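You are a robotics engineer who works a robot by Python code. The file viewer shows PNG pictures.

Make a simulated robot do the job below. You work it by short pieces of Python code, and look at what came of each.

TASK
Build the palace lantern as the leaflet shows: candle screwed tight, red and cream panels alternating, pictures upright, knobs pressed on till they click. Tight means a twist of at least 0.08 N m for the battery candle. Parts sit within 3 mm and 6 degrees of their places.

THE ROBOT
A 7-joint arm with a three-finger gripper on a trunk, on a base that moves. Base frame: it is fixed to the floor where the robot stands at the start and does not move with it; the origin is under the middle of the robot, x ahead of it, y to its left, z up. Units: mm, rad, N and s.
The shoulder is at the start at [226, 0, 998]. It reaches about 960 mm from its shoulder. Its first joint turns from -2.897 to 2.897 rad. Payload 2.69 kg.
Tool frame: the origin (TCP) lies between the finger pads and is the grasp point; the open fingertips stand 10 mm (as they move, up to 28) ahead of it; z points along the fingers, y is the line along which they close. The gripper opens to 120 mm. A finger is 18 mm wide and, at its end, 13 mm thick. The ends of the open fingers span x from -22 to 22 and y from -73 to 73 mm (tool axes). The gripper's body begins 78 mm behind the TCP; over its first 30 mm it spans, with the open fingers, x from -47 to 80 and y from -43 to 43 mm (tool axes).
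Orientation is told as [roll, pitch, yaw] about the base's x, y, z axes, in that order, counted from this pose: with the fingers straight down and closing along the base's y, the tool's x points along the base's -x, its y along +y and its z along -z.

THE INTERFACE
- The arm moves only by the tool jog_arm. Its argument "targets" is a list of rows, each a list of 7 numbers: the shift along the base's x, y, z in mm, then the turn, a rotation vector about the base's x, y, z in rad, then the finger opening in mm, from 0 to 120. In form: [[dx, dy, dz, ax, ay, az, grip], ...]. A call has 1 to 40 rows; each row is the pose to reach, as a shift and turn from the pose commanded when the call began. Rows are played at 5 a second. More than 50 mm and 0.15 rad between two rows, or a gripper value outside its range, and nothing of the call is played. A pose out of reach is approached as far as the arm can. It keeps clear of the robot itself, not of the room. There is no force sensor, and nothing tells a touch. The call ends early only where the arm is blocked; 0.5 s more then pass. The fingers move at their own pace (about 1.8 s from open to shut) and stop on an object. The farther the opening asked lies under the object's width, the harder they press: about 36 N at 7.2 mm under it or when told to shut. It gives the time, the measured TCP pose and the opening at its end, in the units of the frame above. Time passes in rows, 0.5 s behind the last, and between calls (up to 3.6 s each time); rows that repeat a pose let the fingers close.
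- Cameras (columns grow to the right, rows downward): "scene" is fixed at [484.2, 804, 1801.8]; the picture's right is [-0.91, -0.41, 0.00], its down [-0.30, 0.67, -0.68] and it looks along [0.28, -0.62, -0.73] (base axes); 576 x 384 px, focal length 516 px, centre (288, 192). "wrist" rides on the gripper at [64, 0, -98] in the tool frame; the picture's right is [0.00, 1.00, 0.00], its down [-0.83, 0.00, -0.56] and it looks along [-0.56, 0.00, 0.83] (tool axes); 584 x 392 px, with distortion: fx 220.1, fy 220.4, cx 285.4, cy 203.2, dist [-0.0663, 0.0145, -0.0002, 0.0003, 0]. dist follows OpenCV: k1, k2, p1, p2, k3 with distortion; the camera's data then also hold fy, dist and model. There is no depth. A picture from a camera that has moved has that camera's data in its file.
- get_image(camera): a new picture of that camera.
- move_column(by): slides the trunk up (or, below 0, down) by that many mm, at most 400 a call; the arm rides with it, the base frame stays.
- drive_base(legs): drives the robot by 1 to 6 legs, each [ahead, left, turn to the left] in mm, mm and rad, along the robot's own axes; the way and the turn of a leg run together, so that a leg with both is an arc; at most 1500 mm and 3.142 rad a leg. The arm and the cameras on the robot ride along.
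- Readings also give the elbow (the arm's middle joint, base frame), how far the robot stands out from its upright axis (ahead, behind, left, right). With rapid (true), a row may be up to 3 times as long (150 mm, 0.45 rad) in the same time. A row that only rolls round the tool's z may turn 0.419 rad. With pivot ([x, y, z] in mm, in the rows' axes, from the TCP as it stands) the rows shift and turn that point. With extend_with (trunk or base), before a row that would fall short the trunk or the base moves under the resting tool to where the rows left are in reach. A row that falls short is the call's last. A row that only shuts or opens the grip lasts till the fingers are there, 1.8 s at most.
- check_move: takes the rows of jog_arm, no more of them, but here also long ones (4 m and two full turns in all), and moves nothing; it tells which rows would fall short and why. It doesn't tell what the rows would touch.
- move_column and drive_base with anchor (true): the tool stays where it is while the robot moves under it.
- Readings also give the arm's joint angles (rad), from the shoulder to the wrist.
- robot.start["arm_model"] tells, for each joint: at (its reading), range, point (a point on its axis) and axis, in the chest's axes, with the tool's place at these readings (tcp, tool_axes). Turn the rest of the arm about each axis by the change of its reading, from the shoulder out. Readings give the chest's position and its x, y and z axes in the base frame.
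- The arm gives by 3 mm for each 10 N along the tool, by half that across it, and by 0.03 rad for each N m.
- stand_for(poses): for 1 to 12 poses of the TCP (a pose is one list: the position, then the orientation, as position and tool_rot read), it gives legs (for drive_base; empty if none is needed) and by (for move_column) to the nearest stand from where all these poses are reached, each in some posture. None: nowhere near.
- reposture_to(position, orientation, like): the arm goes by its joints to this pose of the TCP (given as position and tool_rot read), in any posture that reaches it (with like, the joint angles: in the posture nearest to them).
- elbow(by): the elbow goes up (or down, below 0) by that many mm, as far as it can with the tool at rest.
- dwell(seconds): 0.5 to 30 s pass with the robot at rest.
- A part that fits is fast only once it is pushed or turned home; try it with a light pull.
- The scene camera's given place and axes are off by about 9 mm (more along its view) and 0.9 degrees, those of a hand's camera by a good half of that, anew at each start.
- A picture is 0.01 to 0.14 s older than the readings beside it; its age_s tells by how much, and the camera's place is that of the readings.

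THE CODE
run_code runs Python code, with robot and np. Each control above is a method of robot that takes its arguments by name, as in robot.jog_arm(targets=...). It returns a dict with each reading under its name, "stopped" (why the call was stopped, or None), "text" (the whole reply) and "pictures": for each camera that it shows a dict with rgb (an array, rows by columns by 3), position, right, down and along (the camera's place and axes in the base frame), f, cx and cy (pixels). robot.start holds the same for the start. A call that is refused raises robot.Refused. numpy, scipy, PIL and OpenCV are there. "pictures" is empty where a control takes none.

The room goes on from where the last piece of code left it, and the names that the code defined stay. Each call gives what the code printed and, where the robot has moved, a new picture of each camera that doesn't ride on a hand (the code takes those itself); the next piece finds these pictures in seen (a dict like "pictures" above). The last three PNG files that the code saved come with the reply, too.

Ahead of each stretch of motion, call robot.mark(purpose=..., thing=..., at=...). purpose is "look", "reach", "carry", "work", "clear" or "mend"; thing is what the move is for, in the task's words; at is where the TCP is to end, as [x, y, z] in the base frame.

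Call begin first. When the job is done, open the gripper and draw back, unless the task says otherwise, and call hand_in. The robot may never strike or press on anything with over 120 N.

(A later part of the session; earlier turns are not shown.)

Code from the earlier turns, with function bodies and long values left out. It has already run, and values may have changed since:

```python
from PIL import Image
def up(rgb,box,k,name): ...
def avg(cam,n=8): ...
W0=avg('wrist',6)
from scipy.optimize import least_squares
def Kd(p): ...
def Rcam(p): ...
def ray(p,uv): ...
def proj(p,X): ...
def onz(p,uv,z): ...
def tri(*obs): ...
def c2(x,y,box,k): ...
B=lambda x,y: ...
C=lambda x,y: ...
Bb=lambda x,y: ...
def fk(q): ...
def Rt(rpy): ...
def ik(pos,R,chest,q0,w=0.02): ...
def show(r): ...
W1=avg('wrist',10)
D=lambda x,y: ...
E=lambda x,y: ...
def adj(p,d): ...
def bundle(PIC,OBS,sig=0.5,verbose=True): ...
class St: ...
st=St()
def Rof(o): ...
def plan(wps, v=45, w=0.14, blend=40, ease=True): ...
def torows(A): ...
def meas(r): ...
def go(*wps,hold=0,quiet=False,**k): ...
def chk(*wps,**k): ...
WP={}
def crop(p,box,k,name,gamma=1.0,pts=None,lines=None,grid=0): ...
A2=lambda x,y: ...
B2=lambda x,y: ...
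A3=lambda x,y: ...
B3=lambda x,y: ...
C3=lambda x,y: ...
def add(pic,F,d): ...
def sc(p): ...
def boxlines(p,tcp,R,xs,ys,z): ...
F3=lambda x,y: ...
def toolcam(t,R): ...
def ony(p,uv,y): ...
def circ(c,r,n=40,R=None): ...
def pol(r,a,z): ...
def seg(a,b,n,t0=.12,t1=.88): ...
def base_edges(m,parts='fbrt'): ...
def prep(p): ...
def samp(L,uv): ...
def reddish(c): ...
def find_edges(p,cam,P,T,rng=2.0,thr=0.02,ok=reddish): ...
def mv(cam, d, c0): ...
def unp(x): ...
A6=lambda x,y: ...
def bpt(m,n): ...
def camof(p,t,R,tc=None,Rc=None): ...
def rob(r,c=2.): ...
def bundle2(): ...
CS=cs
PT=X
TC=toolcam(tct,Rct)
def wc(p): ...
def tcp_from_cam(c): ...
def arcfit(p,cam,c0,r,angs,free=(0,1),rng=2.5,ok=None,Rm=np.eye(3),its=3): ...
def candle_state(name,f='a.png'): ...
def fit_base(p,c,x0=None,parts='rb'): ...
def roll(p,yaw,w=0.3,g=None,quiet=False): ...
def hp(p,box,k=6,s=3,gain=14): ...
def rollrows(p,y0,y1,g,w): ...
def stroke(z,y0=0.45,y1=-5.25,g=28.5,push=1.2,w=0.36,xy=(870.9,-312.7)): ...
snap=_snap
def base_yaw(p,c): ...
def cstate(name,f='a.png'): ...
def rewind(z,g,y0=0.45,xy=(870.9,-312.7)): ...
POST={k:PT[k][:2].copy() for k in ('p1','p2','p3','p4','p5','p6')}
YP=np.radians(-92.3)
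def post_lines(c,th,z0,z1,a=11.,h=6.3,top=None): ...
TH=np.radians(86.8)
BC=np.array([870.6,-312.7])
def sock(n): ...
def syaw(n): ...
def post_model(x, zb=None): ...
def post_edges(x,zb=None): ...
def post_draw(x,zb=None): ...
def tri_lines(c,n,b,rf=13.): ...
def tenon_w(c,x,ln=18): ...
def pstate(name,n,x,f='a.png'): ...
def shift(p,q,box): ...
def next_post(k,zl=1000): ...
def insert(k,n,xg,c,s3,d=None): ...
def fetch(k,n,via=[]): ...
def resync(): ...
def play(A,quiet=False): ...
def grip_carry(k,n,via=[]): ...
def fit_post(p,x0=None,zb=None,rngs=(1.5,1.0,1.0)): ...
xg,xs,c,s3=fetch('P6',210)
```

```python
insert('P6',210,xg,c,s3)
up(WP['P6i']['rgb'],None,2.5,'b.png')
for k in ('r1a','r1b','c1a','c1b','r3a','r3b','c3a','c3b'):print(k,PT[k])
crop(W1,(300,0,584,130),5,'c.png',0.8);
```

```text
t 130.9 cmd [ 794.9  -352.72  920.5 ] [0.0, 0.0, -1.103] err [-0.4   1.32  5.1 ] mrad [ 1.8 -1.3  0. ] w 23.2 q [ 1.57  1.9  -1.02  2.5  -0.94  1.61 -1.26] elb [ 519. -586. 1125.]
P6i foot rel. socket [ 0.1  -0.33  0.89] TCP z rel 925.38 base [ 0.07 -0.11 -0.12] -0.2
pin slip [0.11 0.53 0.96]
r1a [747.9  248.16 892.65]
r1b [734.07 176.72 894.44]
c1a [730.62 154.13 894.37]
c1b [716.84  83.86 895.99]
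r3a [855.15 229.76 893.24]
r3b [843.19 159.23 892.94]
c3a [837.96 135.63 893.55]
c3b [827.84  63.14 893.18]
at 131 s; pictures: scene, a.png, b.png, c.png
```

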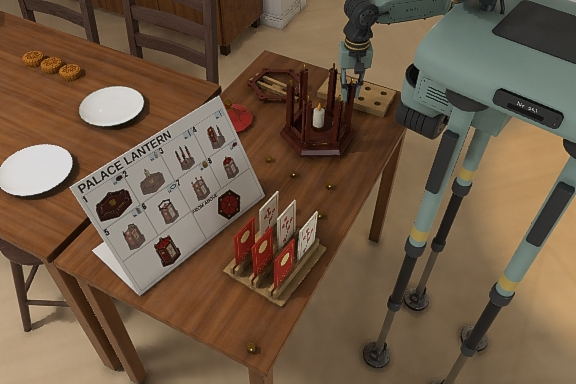

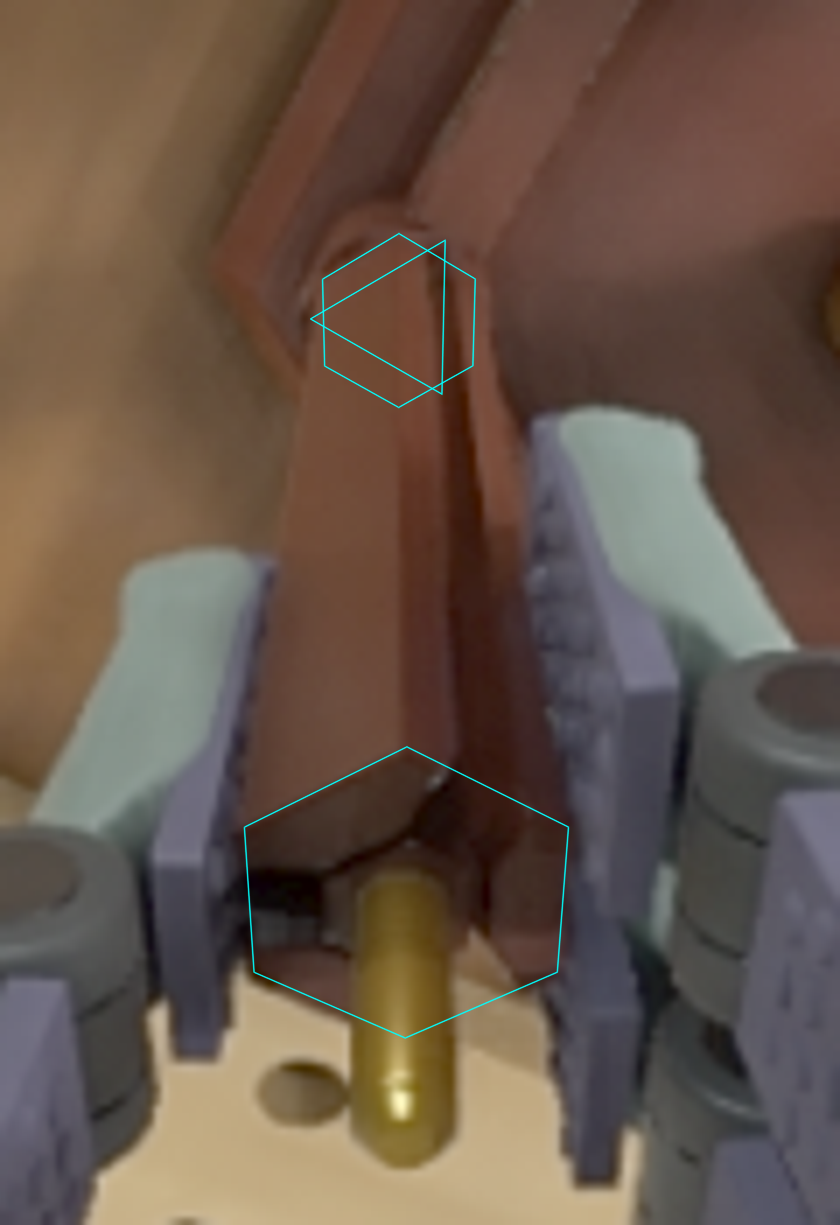

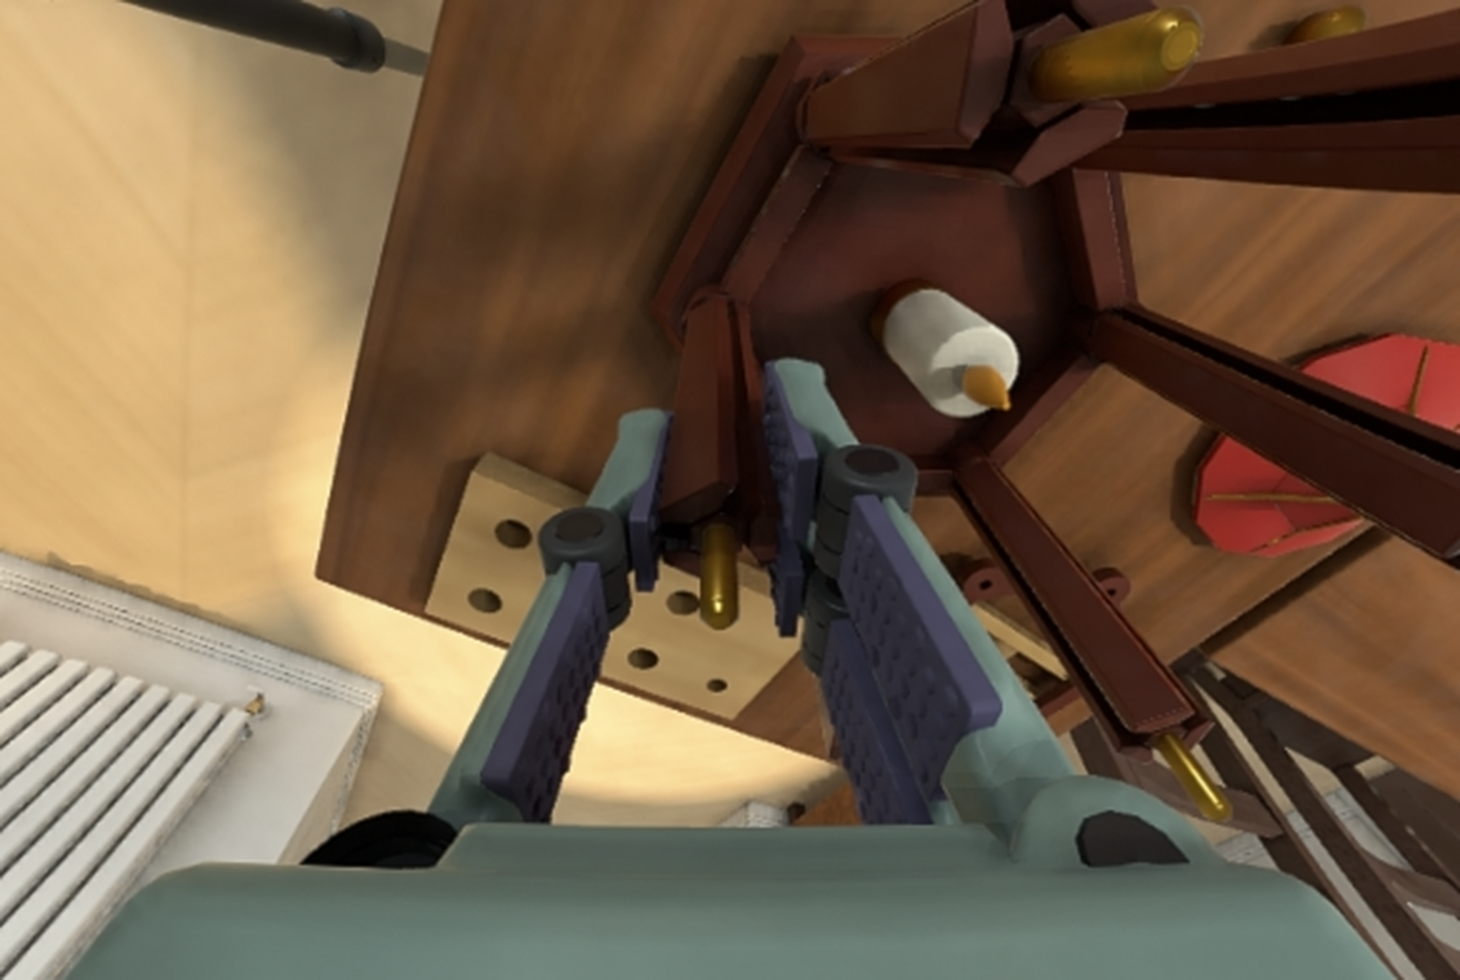

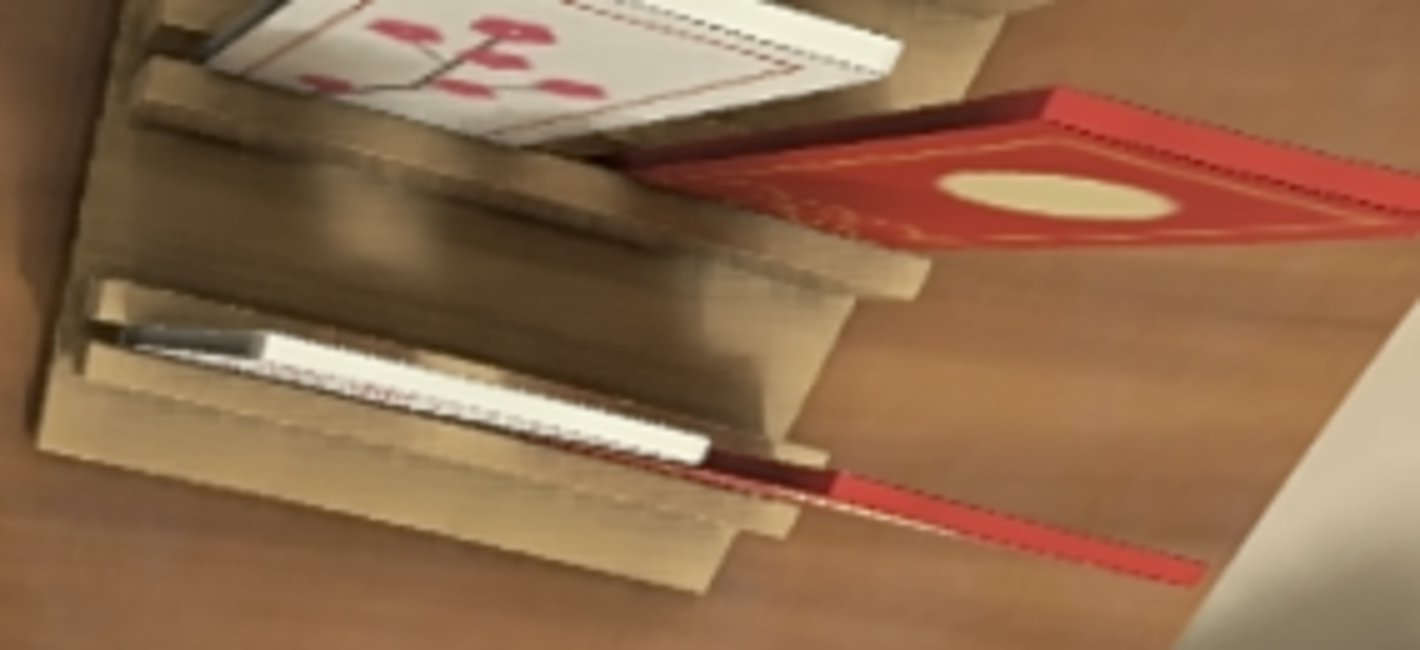

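```python
YR=np.radians(-100.4)
def side(n): return BC+pol(85*np.cos(np.pi/6),TH+np.radians(n-90),0)[:2]
def sideyaw(n): return np.radians({0:-93.2,60:-33.2,120:-153.2}[n%180])
p0=st.p.copy()
robot.mark(purpose='clear',thing='post',at=[p0[0],p0[1],1005])
go(([p0[0],p0[1],p0[2]+2.5],None,36),quiet=True)
robot.mark(purpose='reach',thing='red panel',at=[795,203.5,896])
go(([p0[0],p0[1],1010],None),([795,-150,1010],-1.35),([795.1,203.5,985],YR,30),([795.1,203.5,948],None),v=46,blend=25)
p=snap('R0')
for n in (0,60,120,180,240,300):
    print(n,end=' ');chk(([*st.p[:2],1060],None),([830,0,1112],None),([*side(n),1112],sideyaw(n)),([*side(n),936],None),blend=20)
```

```text
t 135.3 cmd [795.1 203.5 948. ] [0.0, 0.0, -1.752] err [-0.4 -0.8 -0.1] mrad [-1.2 -0.8  1.3] w 29.4 q [-0.48  1.99 -1.46  1.64 -1.15  1.65  0.52] elb [ 885. -147. 1140.]
0 20 every row is in reach
60 21 every row is in reach
120 19 every row is in reach
180 19 every row is in reach
240 21 every row is in reach
300 21 every row is in reach
at 135 s; pictures: scene, a.png
```

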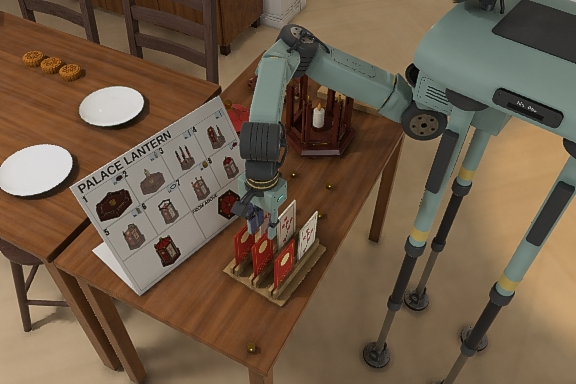

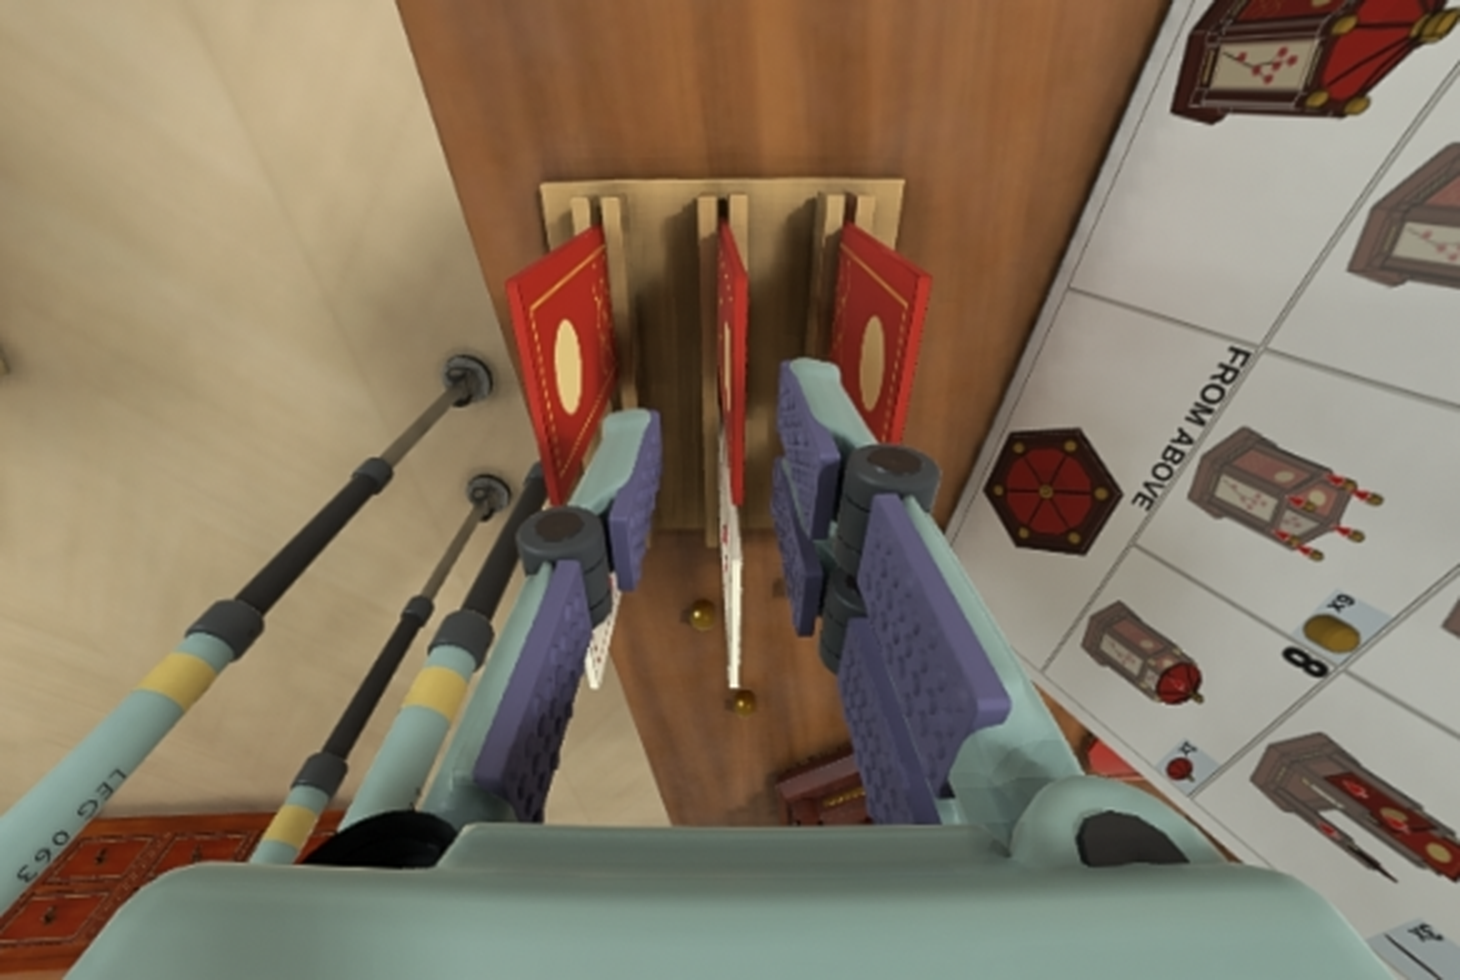

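```python
p=WP['R0'];crop(p,(195,65,385,205),8,'a.png',0.8);crop(p,(215,180,335,290),8,'b.png',0.8);crop(W0,(180,195,320,335),9,'c.png',0.8);
```

```text
at 135 s; pictures: a.png, b.png, c.png
```

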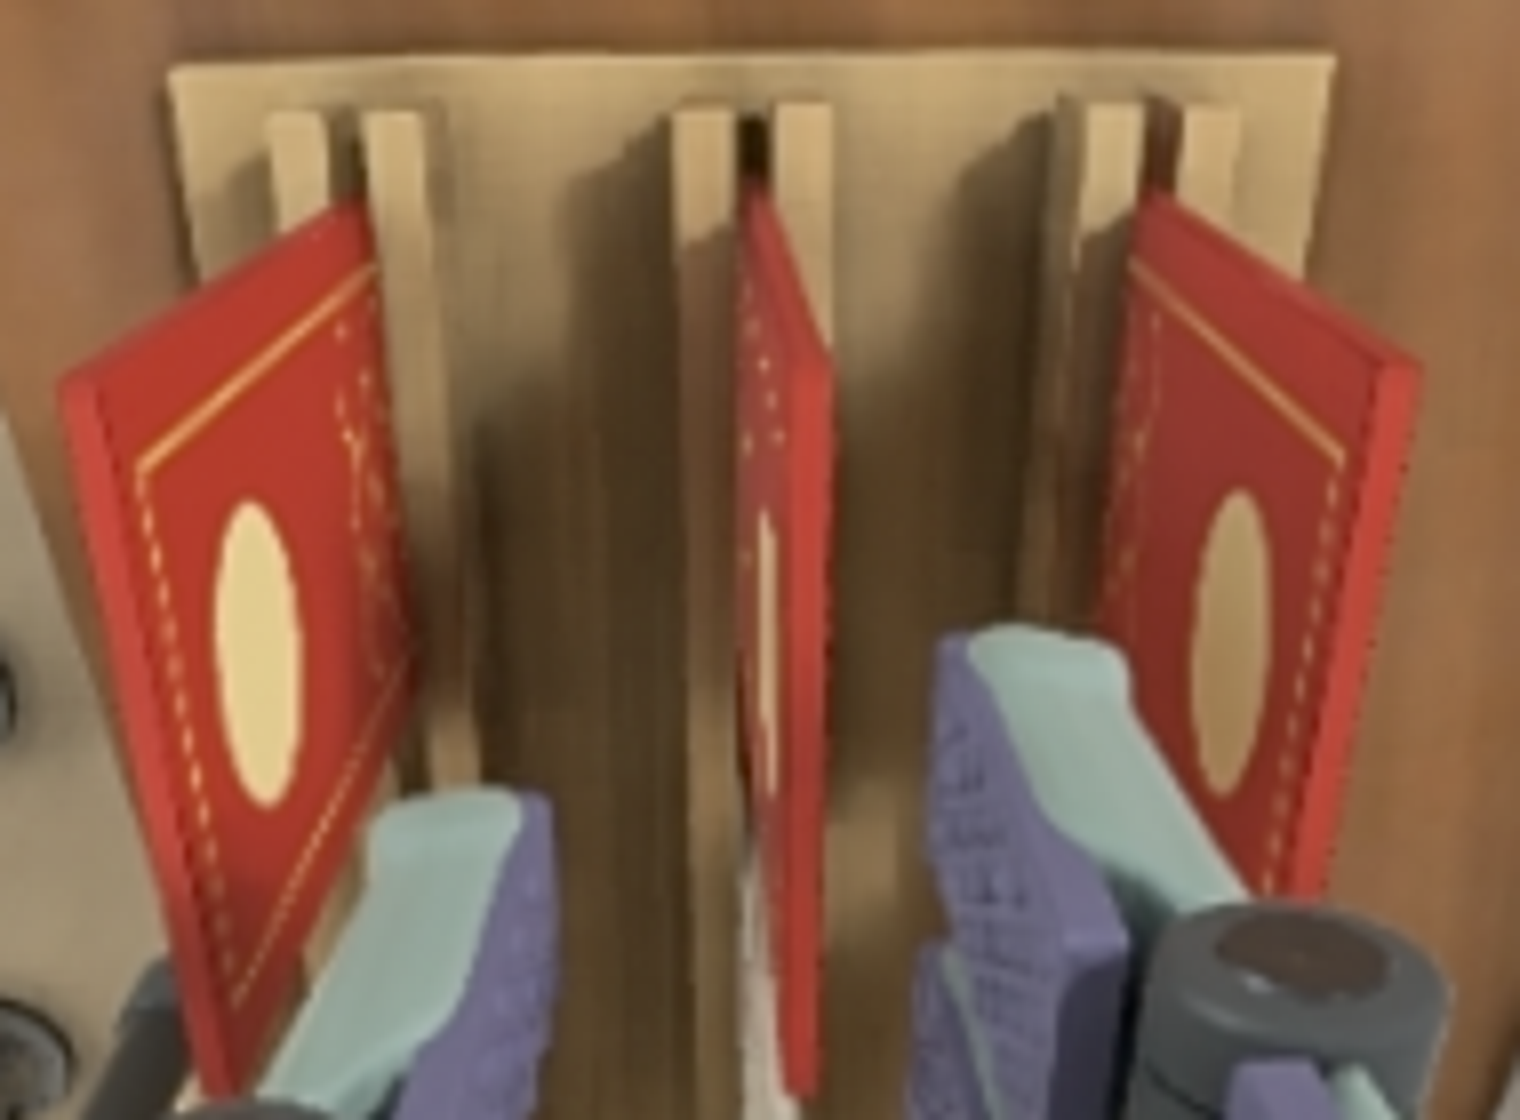

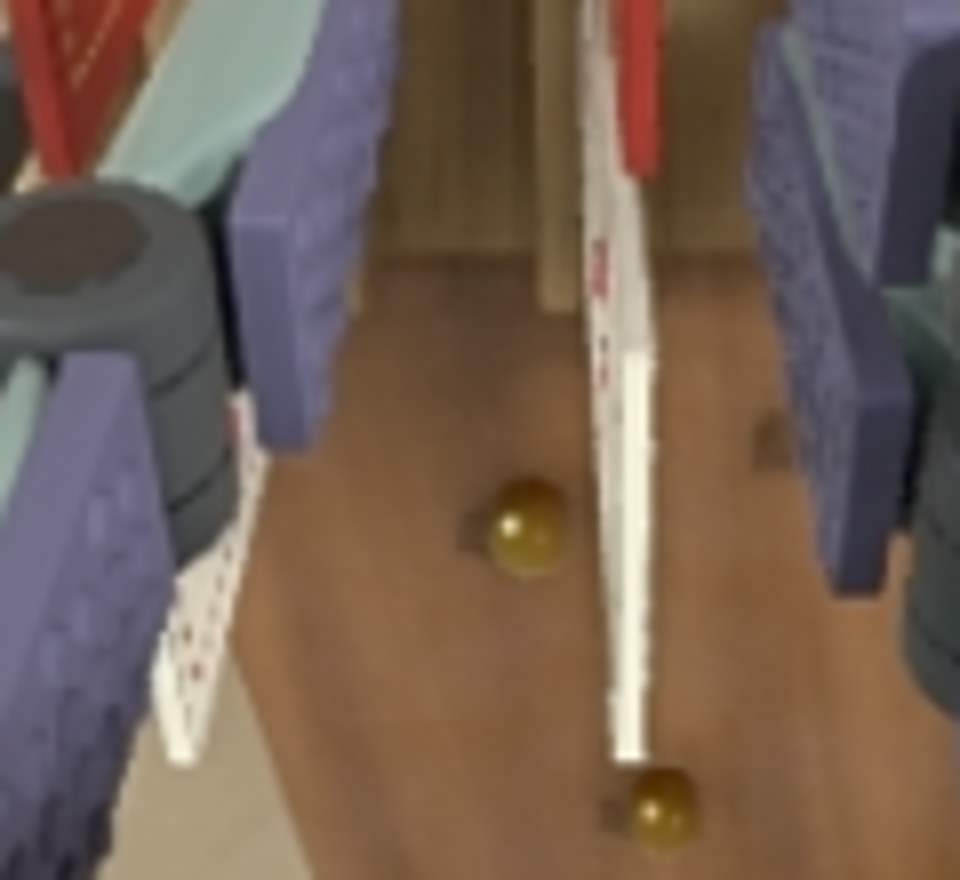

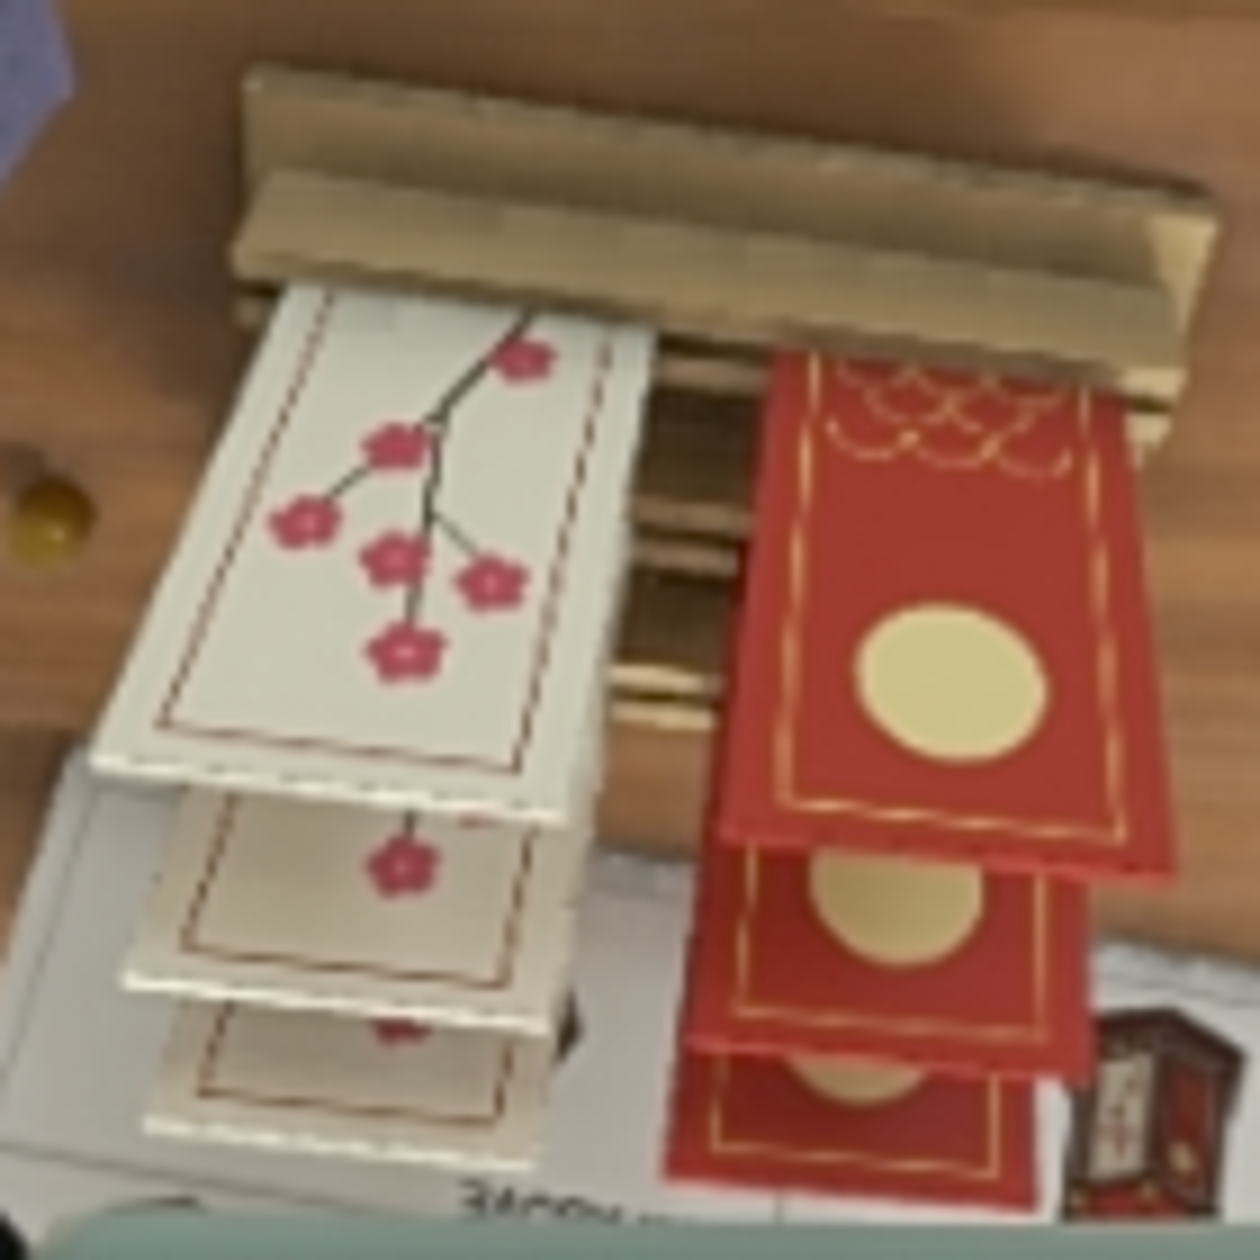

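```python
Ra=lambda x,y:c2(x,y,(195,65),8);Rb=lambda x,y:c2(x,y,(215,180),8);Wc=lambda x,y:c2(x,y,(180,195),9)
cR=wc(WP['R0']);print(cR['T']);c0=CS['W0'];c1=CS['W1']
TP={}
for n,a,b in [('r1a',(1177,884),Ra(77,382)),('r2a',(1090,1080),Ra(813,368)),('r2b',(683,1043),Ra(798,1098)),('r3a',(1036,1205),Ra(1403,366)),('c2a',(552,1031),Rb(638,350)),('c2b',(124,983),Rb(628,764)),('c1b',(88,767),Rb(182,764))]:
    X,e=tri((c0,Wc(*a)),(cR,b));TP[n]=X;print(n,X,e,onz(cR,b,893))
for n,uv in [('slot1',Ra(346,112)),('slot2',Ra(753,105)),('slot3',Ra(1165,102)),('rail2 far',Rb(560,312))]:
    print(n,[onz(cR,uv,z) for z in (775,780)])
print(tri((cR,Ra(1333,54)),(c1,D(1101,295))),tri((cR,Ra(169,68)),(c0,Wc(1220,218))))
print('rail top',tri((cR,Ra(1243,104)),(c1,c2(786,540,(300,0),5))),tri((cR,Ra(832,103)),(c1,c2(916,299,(300,0),5))))
```

```text
[794.42 203.28 947.95]
r1a [747.11 248.01 894.29] [array([-0.3,  0.1]), array([-0.4, -0.7])] [746.68 247.36 893.  ]
r2a [807.04 237.21 893.91] [array([-0.1,  0. ]), array([-0.1, -0.2])] [807.07 236.92 893.  ]
r2b [794.52 166.42 894.38] [array([ 0., -0.]), array([0. , 0.1])] [794.42 165.55 893.  ]
r3a [855.42 228.91 892.73] [array([-0.1,  0.1]), array([-0.1, -0.3])] [855.39 228.74 893.  ]
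c2a [790.92 144.03 894.63] [array([-0.,  0.]), array([-0. , -0.1])] [790.77 142.6  893.  ]
c2b [778.33  72.55 894.63] [array([ 0.1, -0.1]), array([0. , 0.2])] [778.03  70.72 893.  ]
c1b [718.67  82.32 894.59] [array([ 0.4, -0.3]), array([0.1, 0.6])] [717.91  81.32 893.  ]
slot1 [array([750.84, 257.82, 775.  ]), array([751.85, 258.02, 780.  ])]
slot2 [array([805.68, 248.28, 775.  ]), array([805.67, 248.65, 780.  ])]
slot3 [array([861.13, 238.93, 775.  ]), array([860.1 , 239.47, 780.  ])]
rail2 far [array([766.  ,  57.86, 775.  ]), array([766.72,  61.75, 780.  ])]
(array([889.96, 239.03, 754.72]), [array([ 0.1, -0. ]), array([ 0., -0.])]) (array([722.94, 268.06, 754.82]), [array([-0.1, -0.3]), array([-0.2,  0. ])])
rail top (array([870.38, 237.79, 782.34]), [array([ 0.4, -0.1]), array([ 0.1, -0.4])]) (array([816.21, 247.19, 782.19]), [array([ 0.2, -0. ]), array([ 0.1, -0.2])])
at 135 s; pictures: none, as the robot has not moved
```

```python
YR=np.radians(-100.0)
PAN=dict(R2=(797.5,202.4),R1=(743.3,212.0),R3=(851.6,192.9),C2=(781.0,108.9),C1=(726.9,118.5),C3=(835.2,99.4))
P=np.array(PAN['R2'])+[.3,.3]
go(([*P,925],YR,24),([*P,887],None),v=20,blend=8)
go((None,None,0))
p=snap('R2g');crop(p,(250,60,330,280),6,'b.png',0.8);
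```

```text
t 136.8 cmd [797.8 202.7 887. ] [0.0, 0.0, -1.745] err [-1.  -0.2  0.6] mrad [-1.3 -1.8  2.3] w 24.2 q [-0.47  1.9  -1.52  1.71 -1.24  1.57  0.55] elb [ 898. -144. 1113.]
t 137.9 cmd [797.8 202.7 887. ] [0.0, 0.0, -1.745] err [-0.5 -0.4  1.1] mrad [-1.3 -1.8  2.3] w 4.1 q [-0.47  1.9  -1.52  1.71 -1.23  1.57  0.55] elb [ 897. -147. 1109.]
at 138 s; pictures: scene, a.png, b.png
```

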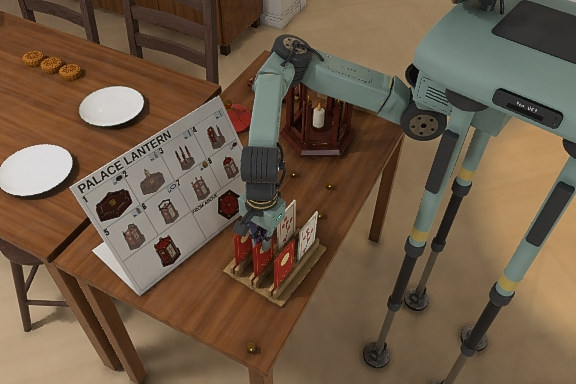

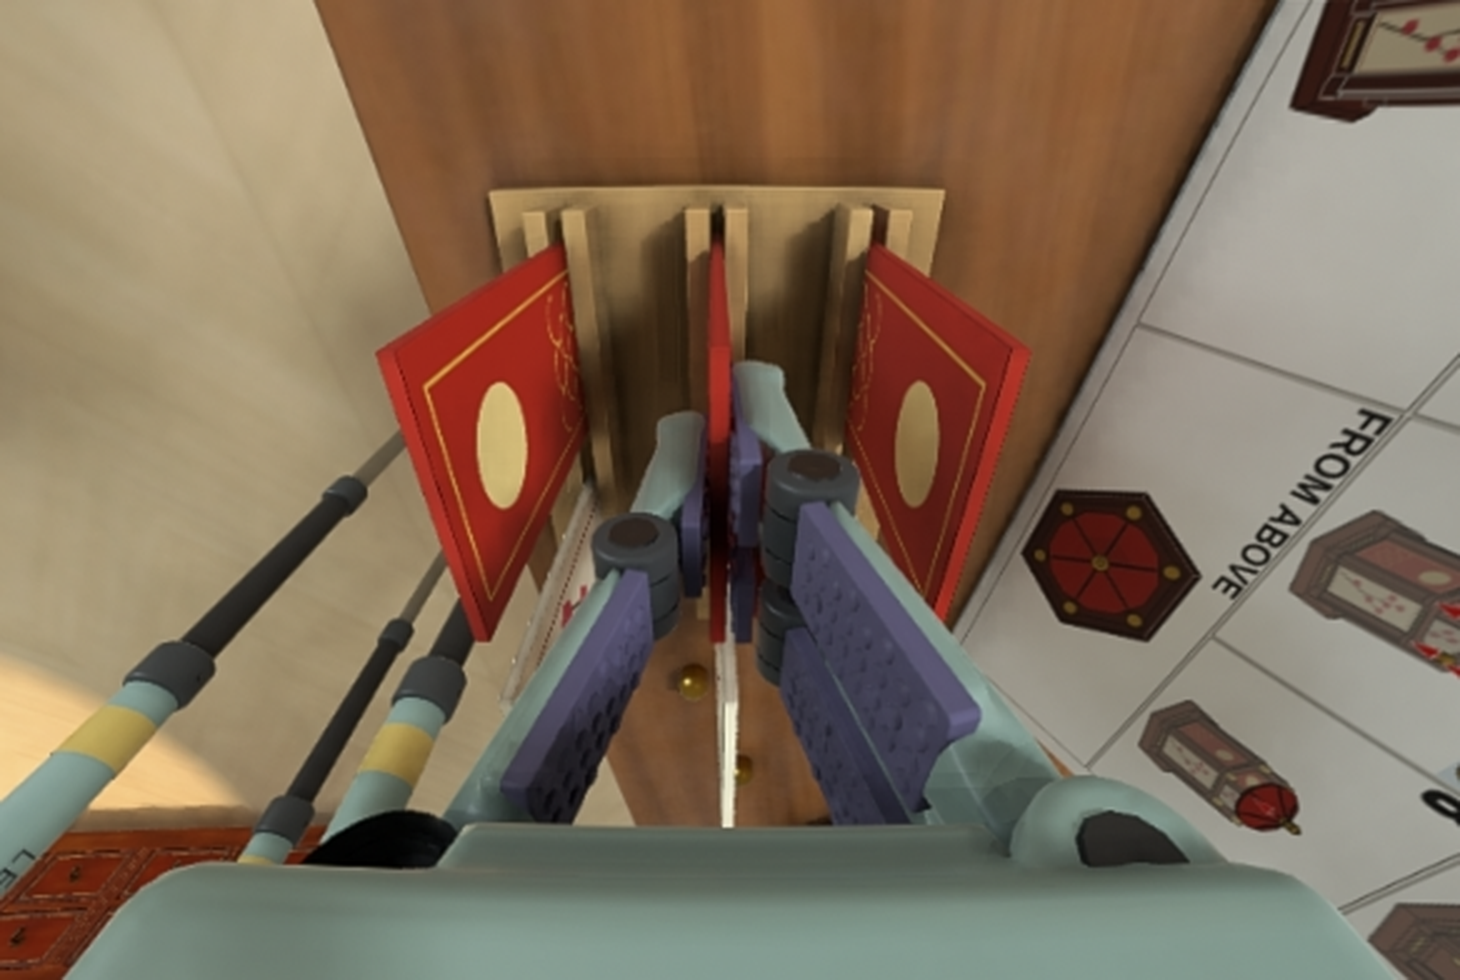

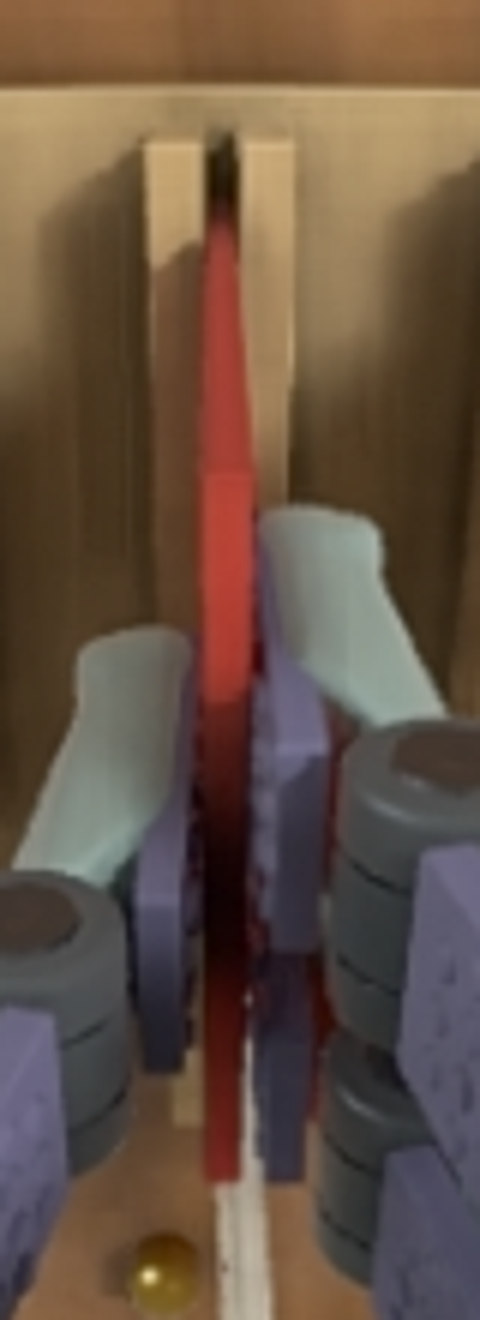

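```python
def panel_top(p):
    # near and far end of the top edge, tool frame
    x=np.array([0.5,0.3,-7.0,0.0])  # centre x, y, top z, yaw
    def ed(x):
        c=np.array([x[0],x[1],x[2]]);u=np.array([np.cos(x[3]),np.sin(x[3]),0]);n=np.array([-u[1],u[0],0])
        E=[seg(c+36*u-2*n,c+36*u+2*n,5,.25,.75),seg(c-36*u-2*n,c-36*u+2*n,5,.25,.75)]
        for sg in (-1,1):E+=[seg(c+36*u+2*sg*n,c+22*u+2*sg*n,8),seg(c-36*u+2*sg*n,c-22*u+2*sg*n,4)]
        return np.concatenate([e[0] for e in E]),np.concatenate([e[1] for e in E])
    for rng in (3,1.5,1):
        P,T=ed(x);e,n,g=find_edges(p,TC,P,T,rng,thr=.015,ok=None)
        x=least_squares(lambda x:np.r_[rob(((proj(TC,ed(x)[0])-e)*n).sum(1)[g]/.3,1),(x[2]+7.2)/1,x[3]/.005],x).x
    return x
print(panel_top(WP['R2g']))
for uv in ((287.8,138.3),(286.9,257.0)):print([onz(TC,uv,z) for z in (-6,-7,-8)])
def carry_panel(n,off=(0.,0.)):
    s=side(n)-(Rof([0,0,sideyaw(n)])@np.array([*off,0]))[:2];p0=st.p.copy();y=sideyaw(n)
    robot.mark(purpose='carry',thing=THING,at=[*s,928])
    go(([p0[0],p0[1],1055],None),([(p0[0]+s[0])/2,-90,1108],(YR+y)/2),([*s,1108],y),([*s,1076],None),v=44,blend=28)
THING='red panel'
carry_panel(0)
p=snap('R2s',8);crop(p,(240,50,340,160),10,'b.png',0.6);
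```

```text
[ 0.51  0.13 -6.61  0.  ]
[array([36.48,  0.07, -6.  ]), array([36.8 ,  0.06, -7.  ]), array([37.12,  0.05, -8.  ])]
[array([-36.15,  -0.11,  -6.  ]), array([-35.04,  -0.11,  -7.  ]), array([-33.93,  -0.12,  -8.  ])]
t 142.1 cmd [ 944.1  -316.81 1076.  ] [0.0, 0.0, -1.627] err [-0.3  -0.59  0.6 ] mrad [-1.1 -0.9 -4.4] w 4.1 q [ 0.96  1.97 -0.97  1.84 -0.98  1.98 -0.63] elb [ 716. -547. 1150.]
at 142 s; pictures: scene, a.png, b.png
```

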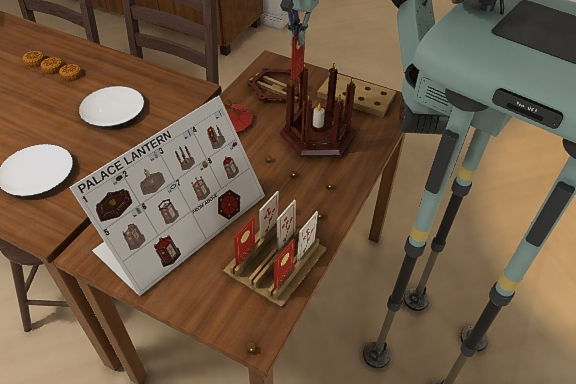

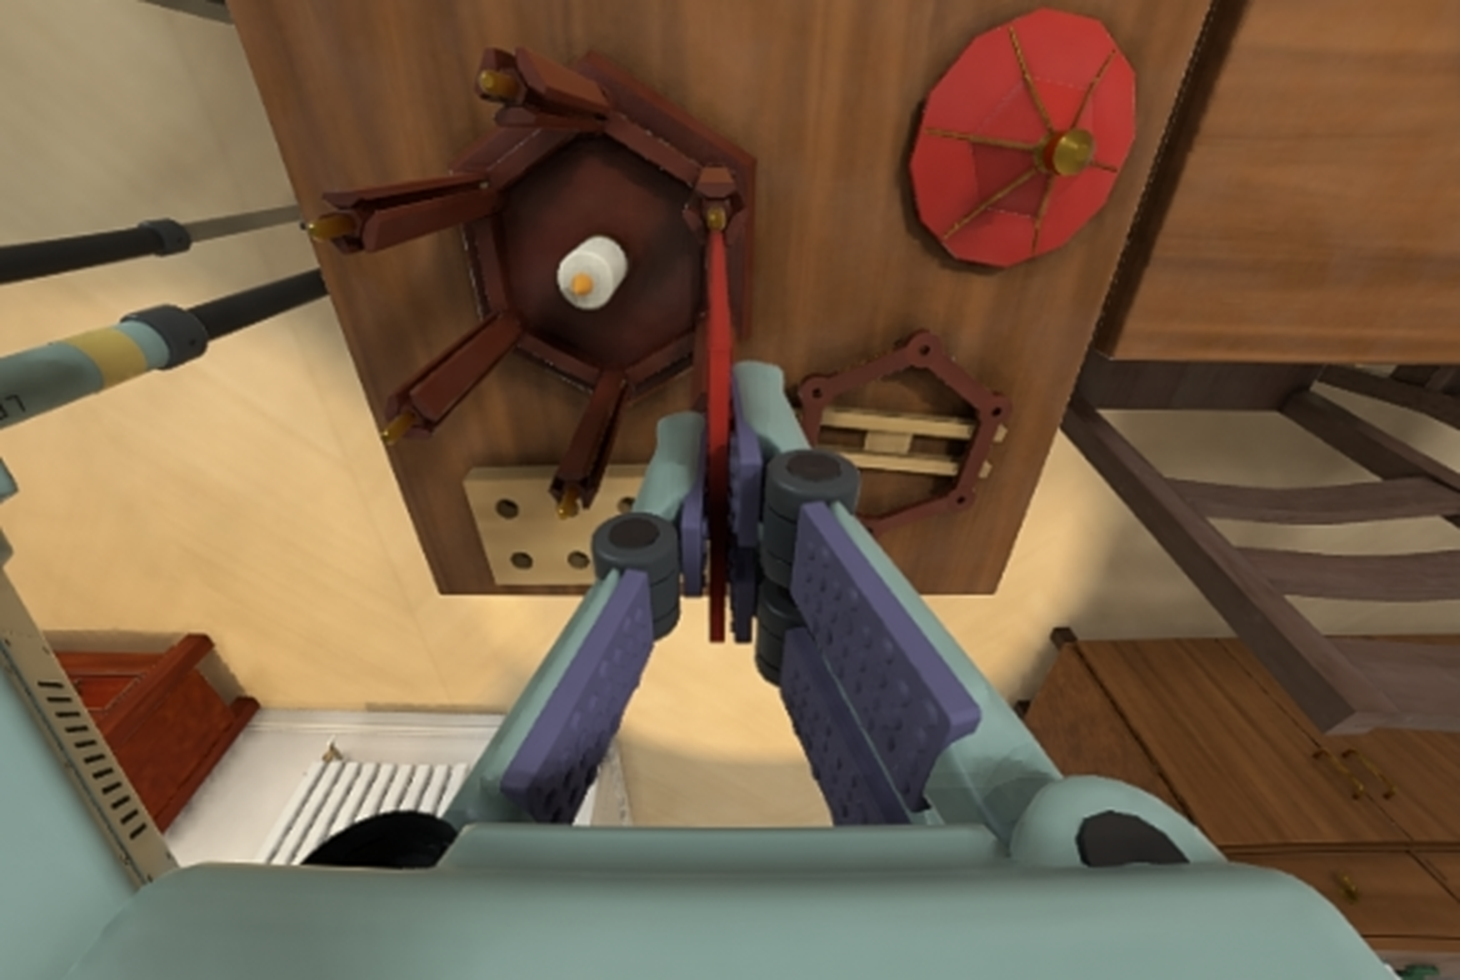

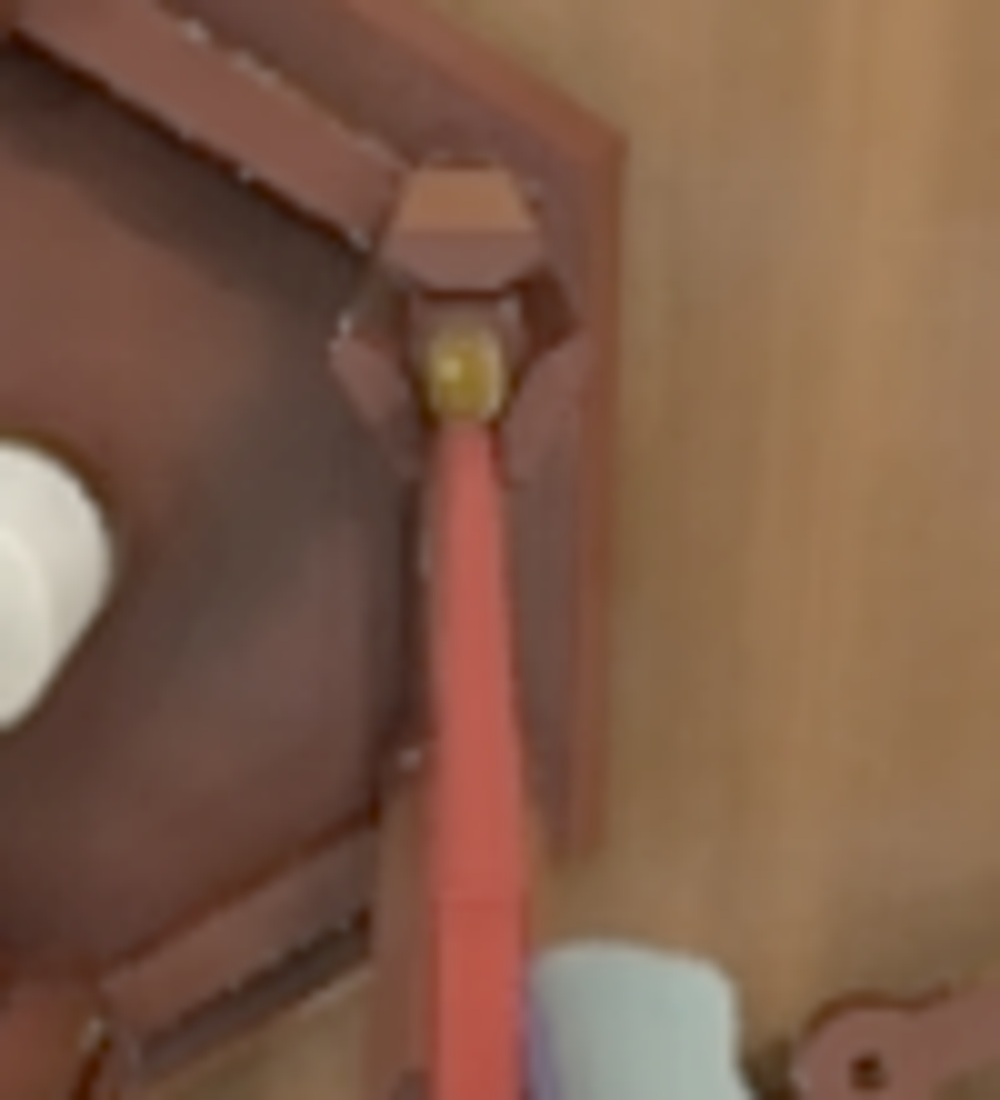

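```python
def postc(n,b,z):
    return np.r_[BC+b[:2],z+b[2]]+pol(85,TH+b[3]+np.radians(n-90),0)
def pan_corners(x,tilt=(0,0)):
    c=np.array([x[0],x[1],x[2]]);d=np.array([tilt[0],tilt[1],139.6])
    return [np.array([c+[36,sg*2,0],c+[-36,sg*2,0],c+d+[-36,sg*2,0],c+d+[36,sg*2,0],c+[36,sg*2,0]]) for sg in (-1,1)]
def lantern_lines(c,b,ns=(30,90,150,210,270,330)):
    L=[]
    for n in ns:
        a=TH+b[3]+np.radians(n-90);s=postc(n,b,936)
        L.append(proj(c,[s+pol(13.1,a+np.pi/6+k*np.pi/3,0) for k in range(7)]))
        L.append(proj(c,circ(s+[0,0,21],3)))
    return L
p=WP['R2s'];c=wc(p);b=fit_base(p,c);print(b[:3],np.degrees(b[3]));xp=panel_top(p);print(xp,panel_top(WP['R2g']))
L=lantern_lines(c,b)
crop(p,(110,10,320,215),6,'a.png',0.6,lines=L)
bot=[proj(TC,[[xp[0]+36,-3,z],[xp[0]+36,3,z]]) for z in (xp[2],xp[2]+139.6)]
Image.fromarray(np.hstack([crop(p,(268,68,306,150),13,None,0.6,lines=L+bot),crop(p,(268,68,306,150),13,None,0.6),crop(WP['R2g'],(268,68,306,150),13,None,0.6,lines=bot)])).save('b.png')
for x_ in (36,-36):
    w=c['T']+c['RT']@np.array([xp[0]+x_,xp[1],xp[2]+139.6]);print(w,c['RT'].T@(w-postc(30 if x_>0 else 330,b,936)))
```

```text
[-0.72 -0.72 -0.24] 0.07933006560246512
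[-0.28  0.14 -5.67  0.01] [ 0.51  0.13 -6.61  0.  ]
[ 945.94 -281.74  942.45] [-6.73  0.65 -6.69]
[ 941.66 -353.62  942.48] [ 6.27  0.23 -6.72]
at 142 s; pictures: a.png, b.png
```

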